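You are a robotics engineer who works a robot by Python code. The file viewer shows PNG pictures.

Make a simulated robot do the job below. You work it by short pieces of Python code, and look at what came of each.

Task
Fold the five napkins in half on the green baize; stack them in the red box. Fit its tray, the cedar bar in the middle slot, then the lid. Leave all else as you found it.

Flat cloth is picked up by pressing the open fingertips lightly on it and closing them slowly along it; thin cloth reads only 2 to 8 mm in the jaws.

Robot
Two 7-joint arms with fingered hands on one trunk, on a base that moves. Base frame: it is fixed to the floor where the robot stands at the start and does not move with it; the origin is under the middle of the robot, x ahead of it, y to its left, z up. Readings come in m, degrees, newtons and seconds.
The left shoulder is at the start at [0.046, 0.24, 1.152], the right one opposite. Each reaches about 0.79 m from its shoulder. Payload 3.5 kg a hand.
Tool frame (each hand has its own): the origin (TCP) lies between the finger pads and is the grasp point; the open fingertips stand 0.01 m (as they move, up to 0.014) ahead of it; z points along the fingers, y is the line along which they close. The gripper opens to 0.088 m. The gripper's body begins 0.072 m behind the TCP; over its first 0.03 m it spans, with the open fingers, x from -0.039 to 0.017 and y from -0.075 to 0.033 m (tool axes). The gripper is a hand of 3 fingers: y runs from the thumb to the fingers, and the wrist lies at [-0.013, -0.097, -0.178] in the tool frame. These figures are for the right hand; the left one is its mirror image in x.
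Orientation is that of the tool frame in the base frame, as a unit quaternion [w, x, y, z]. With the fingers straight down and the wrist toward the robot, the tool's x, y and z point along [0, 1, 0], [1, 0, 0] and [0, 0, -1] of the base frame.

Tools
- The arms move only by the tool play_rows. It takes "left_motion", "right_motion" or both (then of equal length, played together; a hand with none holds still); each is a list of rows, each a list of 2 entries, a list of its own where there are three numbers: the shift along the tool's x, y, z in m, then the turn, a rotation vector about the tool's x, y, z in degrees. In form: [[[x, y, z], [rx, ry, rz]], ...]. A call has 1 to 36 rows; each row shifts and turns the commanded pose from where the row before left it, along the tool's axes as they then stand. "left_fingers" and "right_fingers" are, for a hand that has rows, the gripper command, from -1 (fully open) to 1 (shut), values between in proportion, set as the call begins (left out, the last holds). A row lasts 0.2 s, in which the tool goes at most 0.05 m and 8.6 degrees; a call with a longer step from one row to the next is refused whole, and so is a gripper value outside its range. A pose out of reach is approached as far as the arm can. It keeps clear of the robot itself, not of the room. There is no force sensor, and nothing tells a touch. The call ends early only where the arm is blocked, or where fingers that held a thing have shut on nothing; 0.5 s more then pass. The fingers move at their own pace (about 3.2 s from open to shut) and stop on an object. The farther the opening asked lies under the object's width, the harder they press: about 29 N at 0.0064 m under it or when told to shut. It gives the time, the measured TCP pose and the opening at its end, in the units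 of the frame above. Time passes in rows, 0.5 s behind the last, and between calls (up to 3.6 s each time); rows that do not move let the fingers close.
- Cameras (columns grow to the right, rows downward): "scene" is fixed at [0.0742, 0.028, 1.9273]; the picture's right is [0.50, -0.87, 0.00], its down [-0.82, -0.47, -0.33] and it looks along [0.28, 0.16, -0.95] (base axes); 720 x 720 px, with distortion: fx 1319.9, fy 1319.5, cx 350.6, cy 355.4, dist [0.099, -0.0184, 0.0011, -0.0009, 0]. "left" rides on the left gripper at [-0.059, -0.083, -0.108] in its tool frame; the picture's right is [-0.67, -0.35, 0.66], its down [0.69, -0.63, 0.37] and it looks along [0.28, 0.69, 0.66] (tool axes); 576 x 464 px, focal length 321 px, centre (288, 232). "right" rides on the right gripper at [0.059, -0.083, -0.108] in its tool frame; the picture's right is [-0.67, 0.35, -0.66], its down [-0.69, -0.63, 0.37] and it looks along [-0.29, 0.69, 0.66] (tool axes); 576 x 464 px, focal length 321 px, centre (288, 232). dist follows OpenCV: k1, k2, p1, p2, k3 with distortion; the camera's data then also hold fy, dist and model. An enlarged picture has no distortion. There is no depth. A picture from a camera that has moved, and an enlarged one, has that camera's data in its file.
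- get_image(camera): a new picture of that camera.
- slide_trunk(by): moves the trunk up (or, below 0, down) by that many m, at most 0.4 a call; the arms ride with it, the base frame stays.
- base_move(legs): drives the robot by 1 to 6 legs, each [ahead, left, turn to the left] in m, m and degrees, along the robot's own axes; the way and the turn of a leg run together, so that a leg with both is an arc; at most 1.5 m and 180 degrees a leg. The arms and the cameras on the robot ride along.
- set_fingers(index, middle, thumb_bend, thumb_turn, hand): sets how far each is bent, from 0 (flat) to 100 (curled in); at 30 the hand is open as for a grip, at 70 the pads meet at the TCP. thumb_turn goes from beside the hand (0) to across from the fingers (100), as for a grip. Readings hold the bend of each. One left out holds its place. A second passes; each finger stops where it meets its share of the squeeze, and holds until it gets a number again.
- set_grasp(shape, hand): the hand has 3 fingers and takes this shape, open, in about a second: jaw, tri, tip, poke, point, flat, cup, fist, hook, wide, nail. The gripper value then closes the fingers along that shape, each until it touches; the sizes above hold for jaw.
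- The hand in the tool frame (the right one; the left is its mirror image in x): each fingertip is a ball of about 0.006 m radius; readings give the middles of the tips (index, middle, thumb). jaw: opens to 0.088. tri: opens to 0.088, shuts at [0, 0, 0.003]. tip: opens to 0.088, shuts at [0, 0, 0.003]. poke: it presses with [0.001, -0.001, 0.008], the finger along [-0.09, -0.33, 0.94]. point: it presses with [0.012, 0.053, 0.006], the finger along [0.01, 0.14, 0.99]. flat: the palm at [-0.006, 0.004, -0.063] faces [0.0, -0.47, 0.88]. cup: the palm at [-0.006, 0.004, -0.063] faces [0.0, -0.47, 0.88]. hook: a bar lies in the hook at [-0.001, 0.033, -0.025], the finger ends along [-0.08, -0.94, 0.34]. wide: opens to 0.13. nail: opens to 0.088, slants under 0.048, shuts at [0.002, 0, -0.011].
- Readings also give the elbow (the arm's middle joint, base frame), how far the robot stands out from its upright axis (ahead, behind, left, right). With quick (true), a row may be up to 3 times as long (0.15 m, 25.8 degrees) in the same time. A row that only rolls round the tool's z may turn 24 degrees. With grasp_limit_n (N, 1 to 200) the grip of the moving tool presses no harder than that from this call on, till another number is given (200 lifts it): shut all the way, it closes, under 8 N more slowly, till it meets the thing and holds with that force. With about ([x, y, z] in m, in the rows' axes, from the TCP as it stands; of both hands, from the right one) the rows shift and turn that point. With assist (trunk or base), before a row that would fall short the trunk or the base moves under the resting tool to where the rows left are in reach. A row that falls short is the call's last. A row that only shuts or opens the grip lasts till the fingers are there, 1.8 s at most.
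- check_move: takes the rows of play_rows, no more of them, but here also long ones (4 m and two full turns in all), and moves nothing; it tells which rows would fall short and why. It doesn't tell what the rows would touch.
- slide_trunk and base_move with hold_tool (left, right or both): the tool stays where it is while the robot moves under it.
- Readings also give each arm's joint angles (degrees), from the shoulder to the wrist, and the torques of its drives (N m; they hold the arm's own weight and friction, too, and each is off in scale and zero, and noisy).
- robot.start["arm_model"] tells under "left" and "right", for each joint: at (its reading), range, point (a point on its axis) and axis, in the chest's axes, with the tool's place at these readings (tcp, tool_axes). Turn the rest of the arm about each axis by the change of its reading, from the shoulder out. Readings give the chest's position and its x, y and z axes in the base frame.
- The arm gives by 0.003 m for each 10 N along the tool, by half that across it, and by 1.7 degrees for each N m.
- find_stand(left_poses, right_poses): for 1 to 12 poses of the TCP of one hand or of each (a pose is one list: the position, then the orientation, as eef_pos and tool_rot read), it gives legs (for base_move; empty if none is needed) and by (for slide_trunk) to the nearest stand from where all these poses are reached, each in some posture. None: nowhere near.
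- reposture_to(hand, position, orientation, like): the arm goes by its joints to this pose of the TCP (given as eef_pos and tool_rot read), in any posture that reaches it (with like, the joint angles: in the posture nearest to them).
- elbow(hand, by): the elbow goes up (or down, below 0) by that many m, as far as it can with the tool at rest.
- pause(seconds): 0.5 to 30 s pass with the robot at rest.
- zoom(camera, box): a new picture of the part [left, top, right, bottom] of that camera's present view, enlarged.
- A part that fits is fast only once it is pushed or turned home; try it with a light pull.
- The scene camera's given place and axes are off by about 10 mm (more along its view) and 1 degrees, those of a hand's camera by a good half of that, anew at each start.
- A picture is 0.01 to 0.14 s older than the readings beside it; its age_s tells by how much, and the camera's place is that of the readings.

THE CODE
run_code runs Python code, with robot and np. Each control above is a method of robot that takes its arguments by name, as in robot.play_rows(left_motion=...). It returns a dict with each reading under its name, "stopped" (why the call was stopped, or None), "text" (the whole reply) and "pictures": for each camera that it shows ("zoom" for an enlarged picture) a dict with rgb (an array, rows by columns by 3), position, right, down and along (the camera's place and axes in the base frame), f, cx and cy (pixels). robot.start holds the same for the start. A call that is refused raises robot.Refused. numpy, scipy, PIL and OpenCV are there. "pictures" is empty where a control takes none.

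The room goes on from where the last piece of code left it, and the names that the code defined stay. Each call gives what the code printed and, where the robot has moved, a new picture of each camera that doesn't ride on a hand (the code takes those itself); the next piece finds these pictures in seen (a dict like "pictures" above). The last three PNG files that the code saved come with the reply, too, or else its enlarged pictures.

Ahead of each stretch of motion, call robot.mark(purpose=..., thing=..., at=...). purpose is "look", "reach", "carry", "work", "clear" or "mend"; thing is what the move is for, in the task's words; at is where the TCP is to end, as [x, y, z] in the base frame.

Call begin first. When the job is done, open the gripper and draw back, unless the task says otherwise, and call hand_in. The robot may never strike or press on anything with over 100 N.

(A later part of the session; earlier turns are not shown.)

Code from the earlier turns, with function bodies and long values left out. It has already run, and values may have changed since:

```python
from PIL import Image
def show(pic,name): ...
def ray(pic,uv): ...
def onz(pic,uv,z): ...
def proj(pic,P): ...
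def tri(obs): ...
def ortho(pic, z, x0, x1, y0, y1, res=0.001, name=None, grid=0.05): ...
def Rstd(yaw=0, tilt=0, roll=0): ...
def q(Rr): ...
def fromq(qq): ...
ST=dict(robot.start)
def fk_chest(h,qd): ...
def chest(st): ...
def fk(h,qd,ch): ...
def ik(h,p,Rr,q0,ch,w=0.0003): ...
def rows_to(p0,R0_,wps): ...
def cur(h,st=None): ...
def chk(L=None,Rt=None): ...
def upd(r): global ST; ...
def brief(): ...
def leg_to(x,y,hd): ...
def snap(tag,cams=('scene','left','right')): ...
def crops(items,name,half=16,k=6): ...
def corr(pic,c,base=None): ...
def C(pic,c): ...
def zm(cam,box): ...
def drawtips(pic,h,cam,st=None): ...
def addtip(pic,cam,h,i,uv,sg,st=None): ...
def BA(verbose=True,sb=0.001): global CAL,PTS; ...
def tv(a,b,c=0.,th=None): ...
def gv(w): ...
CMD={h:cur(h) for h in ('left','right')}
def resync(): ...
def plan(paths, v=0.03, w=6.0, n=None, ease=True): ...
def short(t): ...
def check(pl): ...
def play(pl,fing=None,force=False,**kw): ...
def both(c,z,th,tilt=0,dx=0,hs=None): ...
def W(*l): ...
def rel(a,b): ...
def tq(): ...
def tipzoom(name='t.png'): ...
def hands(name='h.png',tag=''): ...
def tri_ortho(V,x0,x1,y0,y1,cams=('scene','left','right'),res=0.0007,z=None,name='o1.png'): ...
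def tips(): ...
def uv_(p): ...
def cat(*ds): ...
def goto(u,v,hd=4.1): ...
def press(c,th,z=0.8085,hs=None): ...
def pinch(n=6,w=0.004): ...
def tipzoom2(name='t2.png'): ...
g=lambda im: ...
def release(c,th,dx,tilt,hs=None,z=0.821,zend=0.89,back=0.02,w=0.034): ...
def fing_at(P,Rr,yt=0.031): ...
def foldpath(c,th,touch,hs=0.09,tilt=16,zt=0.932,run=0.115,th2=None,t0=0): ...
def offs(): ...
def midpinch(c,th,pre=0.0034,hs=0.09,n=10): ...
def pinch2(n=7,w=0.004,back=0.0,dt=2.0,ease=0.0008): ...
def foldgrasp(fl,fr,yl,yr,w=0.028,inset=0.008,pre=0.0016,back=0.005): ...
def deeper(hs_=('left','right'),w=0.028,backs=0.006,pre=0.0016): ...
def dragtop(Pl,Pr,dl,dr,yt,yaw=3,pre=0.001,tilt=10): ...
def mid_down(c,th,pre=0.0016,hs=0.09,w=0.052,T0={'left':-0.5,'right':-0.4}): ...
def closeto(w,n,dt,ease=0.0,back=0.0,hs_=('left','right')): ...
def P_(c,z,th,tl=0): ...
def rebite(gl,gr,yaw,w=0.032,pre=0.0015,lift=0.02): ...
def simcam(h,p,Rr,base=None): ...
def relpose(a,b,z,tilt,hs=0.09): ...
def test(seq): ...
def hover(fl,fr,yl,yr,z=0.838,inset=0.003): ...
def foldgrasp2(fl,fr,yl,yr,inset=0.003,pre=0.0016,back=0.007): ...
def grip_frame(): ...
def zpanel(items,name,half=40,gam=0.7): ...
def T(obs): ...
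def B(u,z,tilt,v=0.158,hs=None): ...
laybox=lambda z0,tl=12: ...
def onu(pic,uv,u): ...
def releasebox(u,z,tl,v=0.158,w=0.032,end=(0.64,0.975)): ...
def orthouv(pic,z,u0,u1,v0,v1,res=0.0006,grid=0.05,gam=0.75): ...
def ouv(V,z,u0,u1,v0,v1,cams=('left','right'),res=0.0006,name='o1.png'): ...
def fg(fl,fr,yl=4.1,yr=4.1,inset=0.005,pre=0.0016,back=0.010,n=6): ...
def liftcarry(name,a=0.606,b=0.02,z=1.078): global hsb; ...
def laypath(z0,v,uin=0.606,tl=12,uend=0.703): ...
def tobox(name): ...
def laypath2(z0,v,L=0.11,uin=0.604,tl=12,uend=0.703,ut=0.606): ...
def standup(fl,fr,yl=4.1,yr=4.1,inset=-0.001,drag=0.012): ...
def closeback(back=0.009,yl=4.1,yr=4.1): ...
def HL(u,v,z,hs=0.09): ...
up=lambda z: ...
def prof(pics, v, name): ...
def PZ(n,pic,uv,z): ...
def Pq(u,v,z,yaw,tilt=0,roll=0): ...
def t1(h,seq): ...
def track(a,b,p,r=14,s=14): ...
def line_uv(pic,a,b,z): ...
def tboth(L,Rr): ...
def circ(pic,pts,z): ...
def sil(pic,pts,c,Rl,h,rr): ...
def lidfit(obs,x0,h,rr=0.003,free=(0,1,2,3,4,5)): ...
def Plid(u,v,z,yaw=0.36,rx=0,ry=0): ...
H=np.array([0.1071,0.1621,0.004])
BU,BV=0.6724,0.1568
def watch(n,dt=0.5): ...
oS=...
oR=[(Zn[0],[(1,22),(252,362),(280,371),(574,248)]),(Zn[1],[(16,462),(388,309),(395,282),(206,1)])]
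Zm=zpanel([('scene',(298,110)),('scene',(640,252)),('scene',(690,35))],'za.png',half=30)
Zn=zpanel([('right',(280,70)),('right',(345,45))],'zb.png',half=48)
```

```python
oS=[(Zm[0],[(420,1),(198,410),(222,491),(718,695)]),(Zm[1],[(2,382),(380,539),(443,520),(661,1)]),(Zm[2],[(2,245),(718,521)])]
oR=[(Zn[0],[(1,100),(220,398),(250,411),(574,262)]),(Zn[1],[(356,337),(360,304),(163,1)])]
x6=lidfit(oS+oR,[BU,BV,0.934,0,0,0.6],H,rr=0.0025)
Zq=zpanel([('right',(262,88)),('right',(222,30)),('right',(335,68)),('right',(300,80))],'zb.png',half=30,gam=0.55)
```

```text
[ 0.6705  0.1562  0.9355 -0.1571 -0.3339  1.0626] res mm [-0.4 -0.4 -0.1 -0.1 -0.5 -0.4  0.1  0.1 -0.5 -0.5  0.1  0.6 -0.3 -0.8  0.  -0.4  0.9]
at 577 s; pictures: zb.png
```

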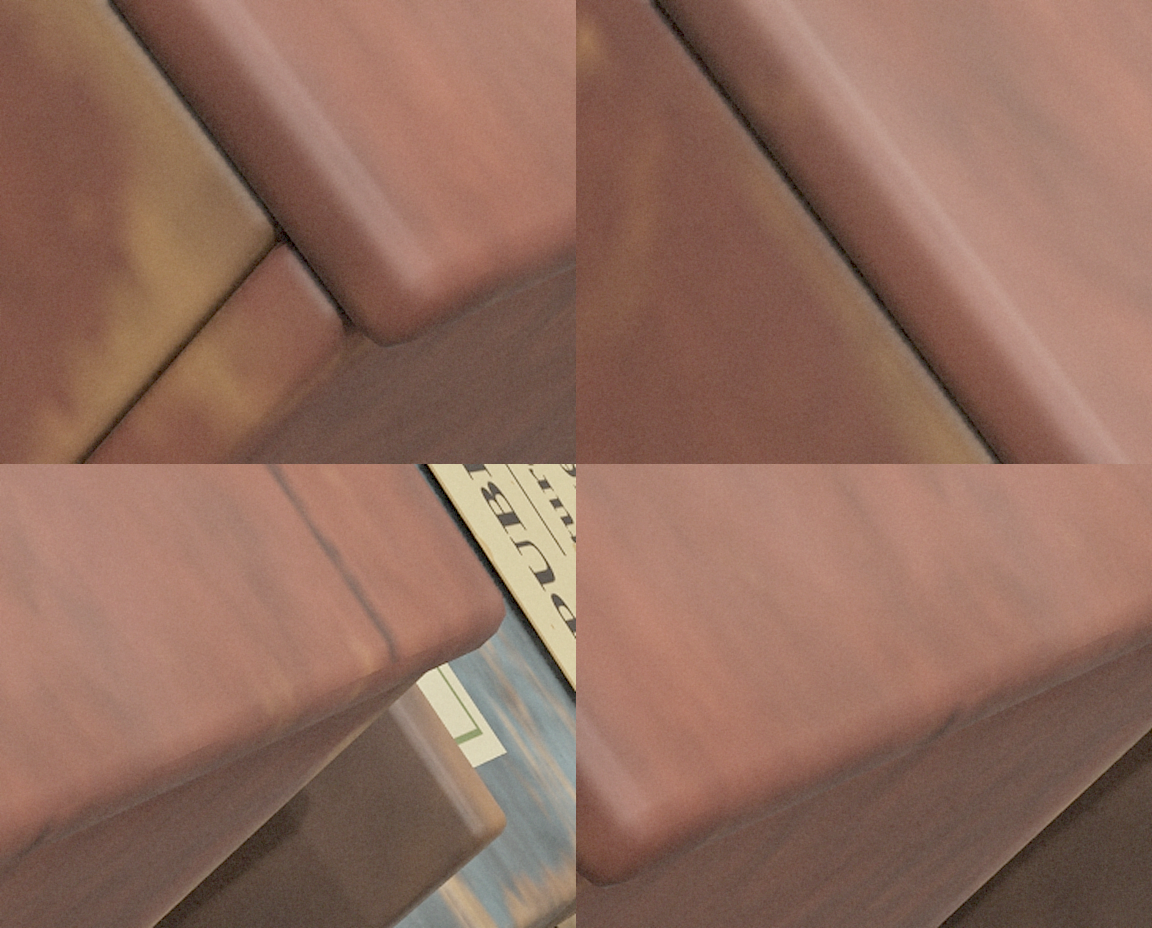

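```python
robot.mark(purpose='work',thing='lid',at=[float(x) for x in Plid(BU,BV,0.934)[0]])
play({'left':[Plid(BU+0.0013,BV-0.0002,0.925,2.3),Plid(BU+0.0022,BV-0.0001,0.922,2.3)]});print(uv_(cur('left')[0]),ST['left_joint torques']);tips()
Zm2=zpanel([('scene',(298,110)),('scene',(640,252))],'za.png',half=30)
Zq2=zpanel([('right',(262,88)),('right',(222,30))],'zb.png',half=30,gam=0.55)
```

```text
left at [0.6573 0.207  0.9463] err mm [-2.8  0.7 12.1] deg [-0.2  0.1  0.2] open 0.0182 rows 2
[0.6704 0.1595] [4.96, 2.25, -1.99, -1.96, -0.87, -1.6, -0.12]
L [[-0.0048, 0.0131, 0.0027], [0.0092, 0.0089, 0.0004], [0.0004, -0.0095, 0.0006]] [65.0, 70.0, 62.0, 100.0] 
R [[0.0052, 0.0231, 0.004], [-0.0088, 0.0242, 0.0029], [-0.0001, -0.024, 0.0032]] [54.0, 54.0, 56.0, 100.0]
at 578 s; pictures: scene, za.png, zb.png
```

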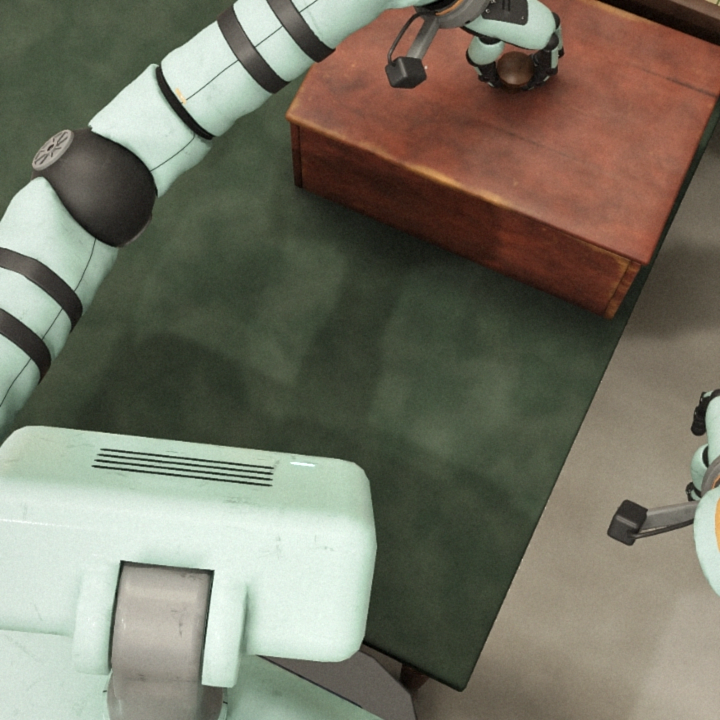

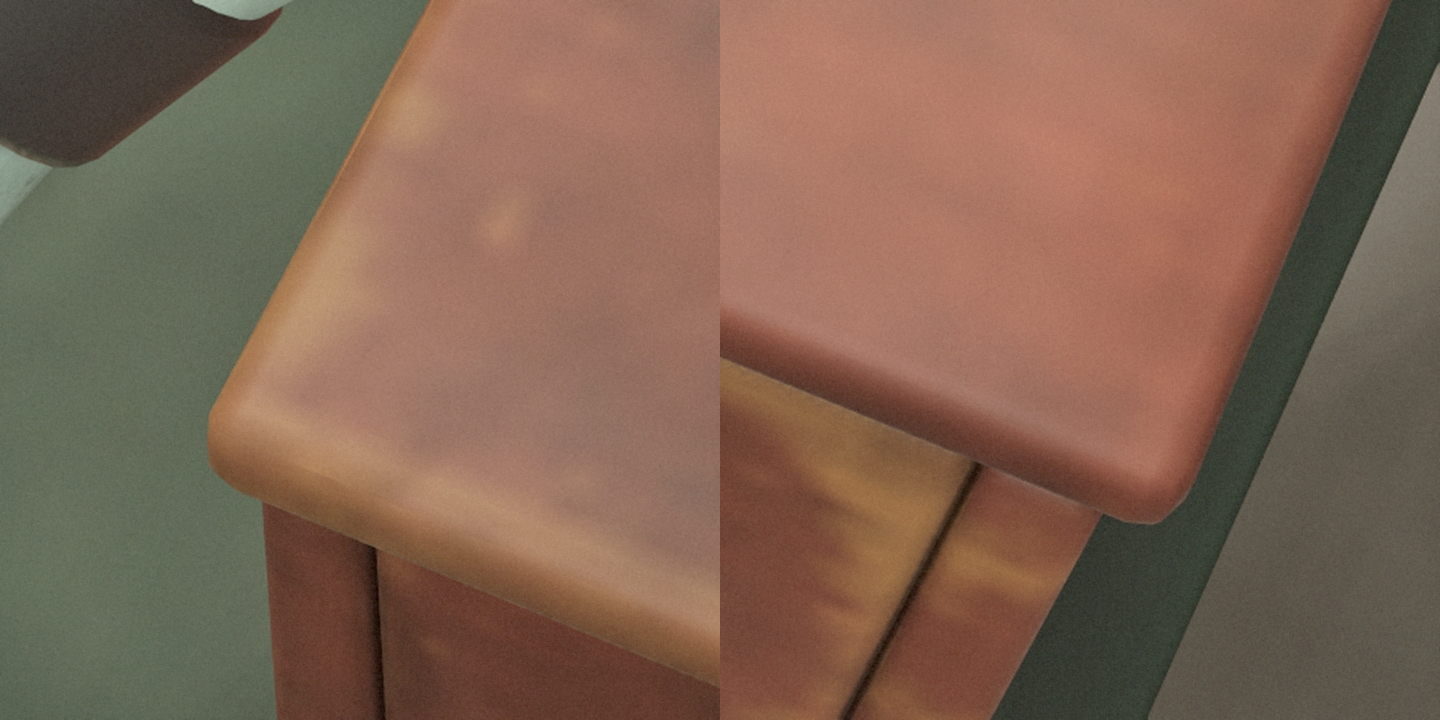

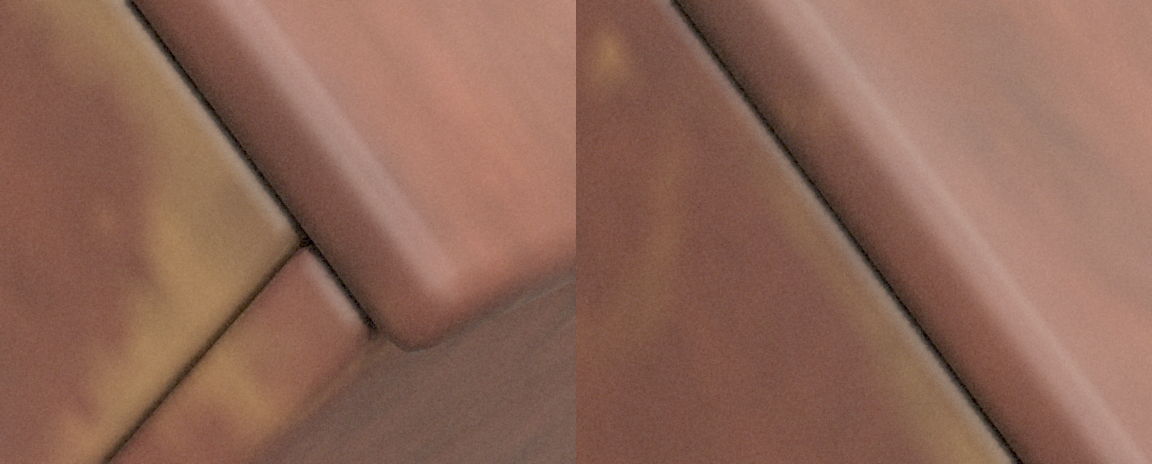

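```python
robot.mark(purpose='clear',thing='lid',at=[float(x) for x in tv(0.50,0.42,1.03)])
play({'left':[Plid(BU+0.0008,BV-0.0002,0.928,2.3),Plid(BU-0.0005,BV-0.0003,0.934,2.3)]})
play({'left':[Plid(BU-0.0005,BV-0.0003,z,2.3) for z in (0.934,0.9345,0.9355,0.9365,0.938,0.940,0.943)]},fing=-1);tips()
V=snap('released');Image.fromarray(np.hstack([V['left']['rgb'],V['right']['rgb']])).save('h.png')
```

```text
left at [0.6573 0.2067 0.947 ] err mm [-0.1  0.8  0.8] deg [-0.4  0.1  0.3] open 0.0171 rows 2
left at [0.6566 0.2068 0.9562] err mm [-0.8  0.9  1. ] deg [-0.2  0.1  0.3] open 0.087 rows 7
L [[-0.005, 0.0459, 0.003], [0.0092, 0.0499, 0.0034], [-0.0001, -0.0499, 0.0014]] [33.0, 30.0, 29.0, 97.0] 
R [[0.0052, 0.0231, 0.004], [-0.0088, 0.0242, 0.0029], [-0.0001, -0.024, 0.0032]] [54.0, 54.0, 56.0, 100.0]
at 582 s; pictures: scene, h.png
```

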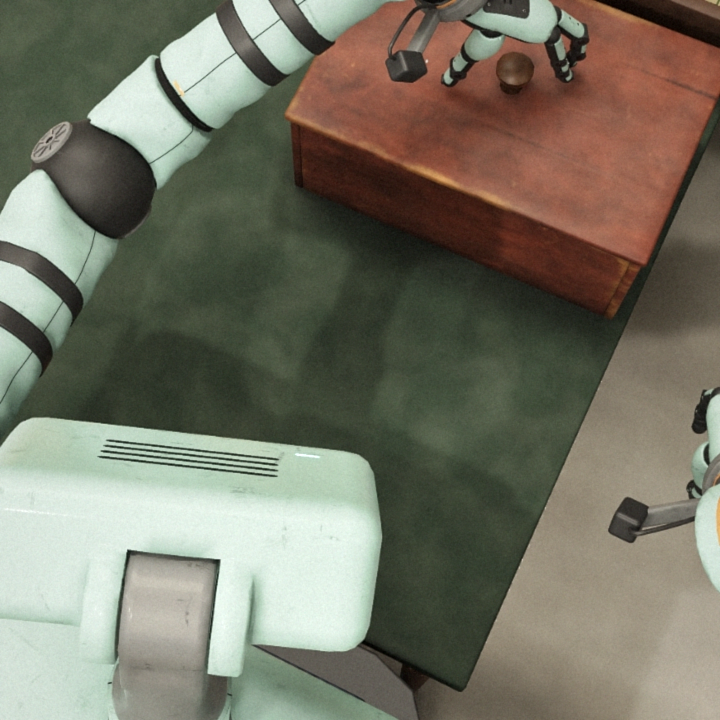

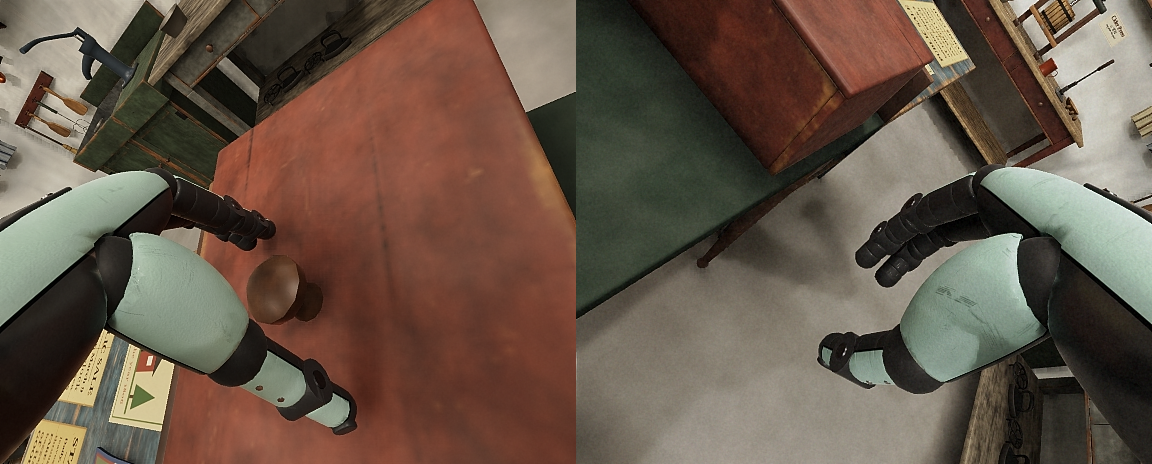

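```python
robot.mark(purpose='clear',thing='lid',at=[float(x) for x in tv(0.50,0.42,0.99)])
r0=CMD['right']
pl=plan({'left':[Pq(0.665,0.162,1.0,-58),Pq(0.60,0.27,1.015,-48),Pq(0.50,0.42,0.99,-32)],'right':[r0,r0,r0]},v=0.035)
play(pl,fing={'left':None,'right':-1})
VF=snap('final');Image.fromarray(np.hstack([VF['left']['rgb'],VF['right']['rgb']])).save('h.png')
pl_=C(VF['left'],'left')
ms=proj(pl_,np.array([tv(0.569,0.315,0.93),tv(0.776,0.316,0.93),tv(0.571,0.1,0.93)]));print(ms)
Zz=zpanel([('left',ms[0]),('left',ms[1]),('left',ms[2]),('right',(262,88))],'zb.png',half=35,gam=0.55)
```

```text
left at [0.4673 0.4559 0.9893] err mm [-1.4  1.2 -0.7] deg [-0.  -0.2  0. ] open 0.087 rows 12
right at [ 0.4354 -0.0682  0.9601] err mm [-0.6  0.8  0.1] deg [0.2 0.  0.1] open 0.0813 rows 12
[[329.2207 157.9602]
 [206.2277 158.8695]
 [417.6086 -59.0628]]
at 586 s; pictures: scene, h.png, zb.png
```

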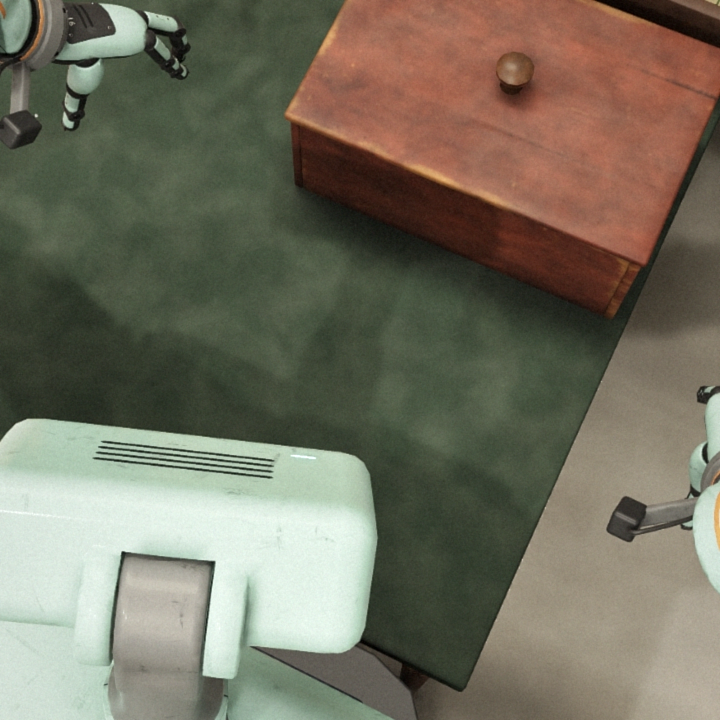

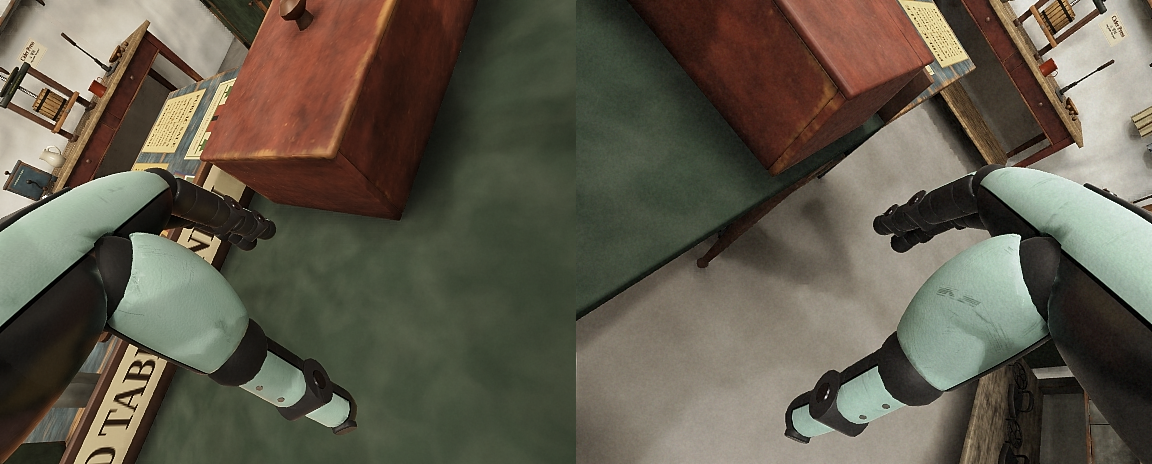

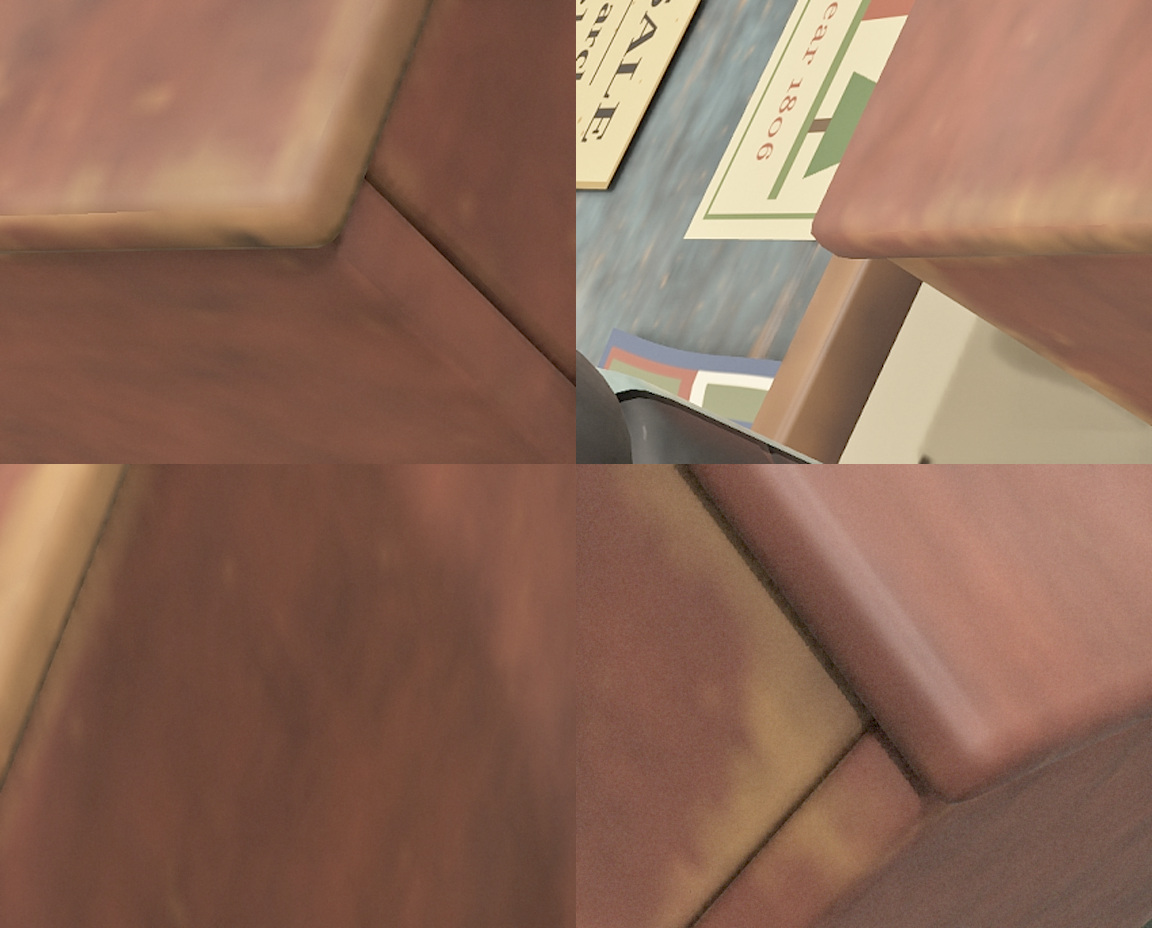

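Request:
hand_in()

```text
Handed in.
```

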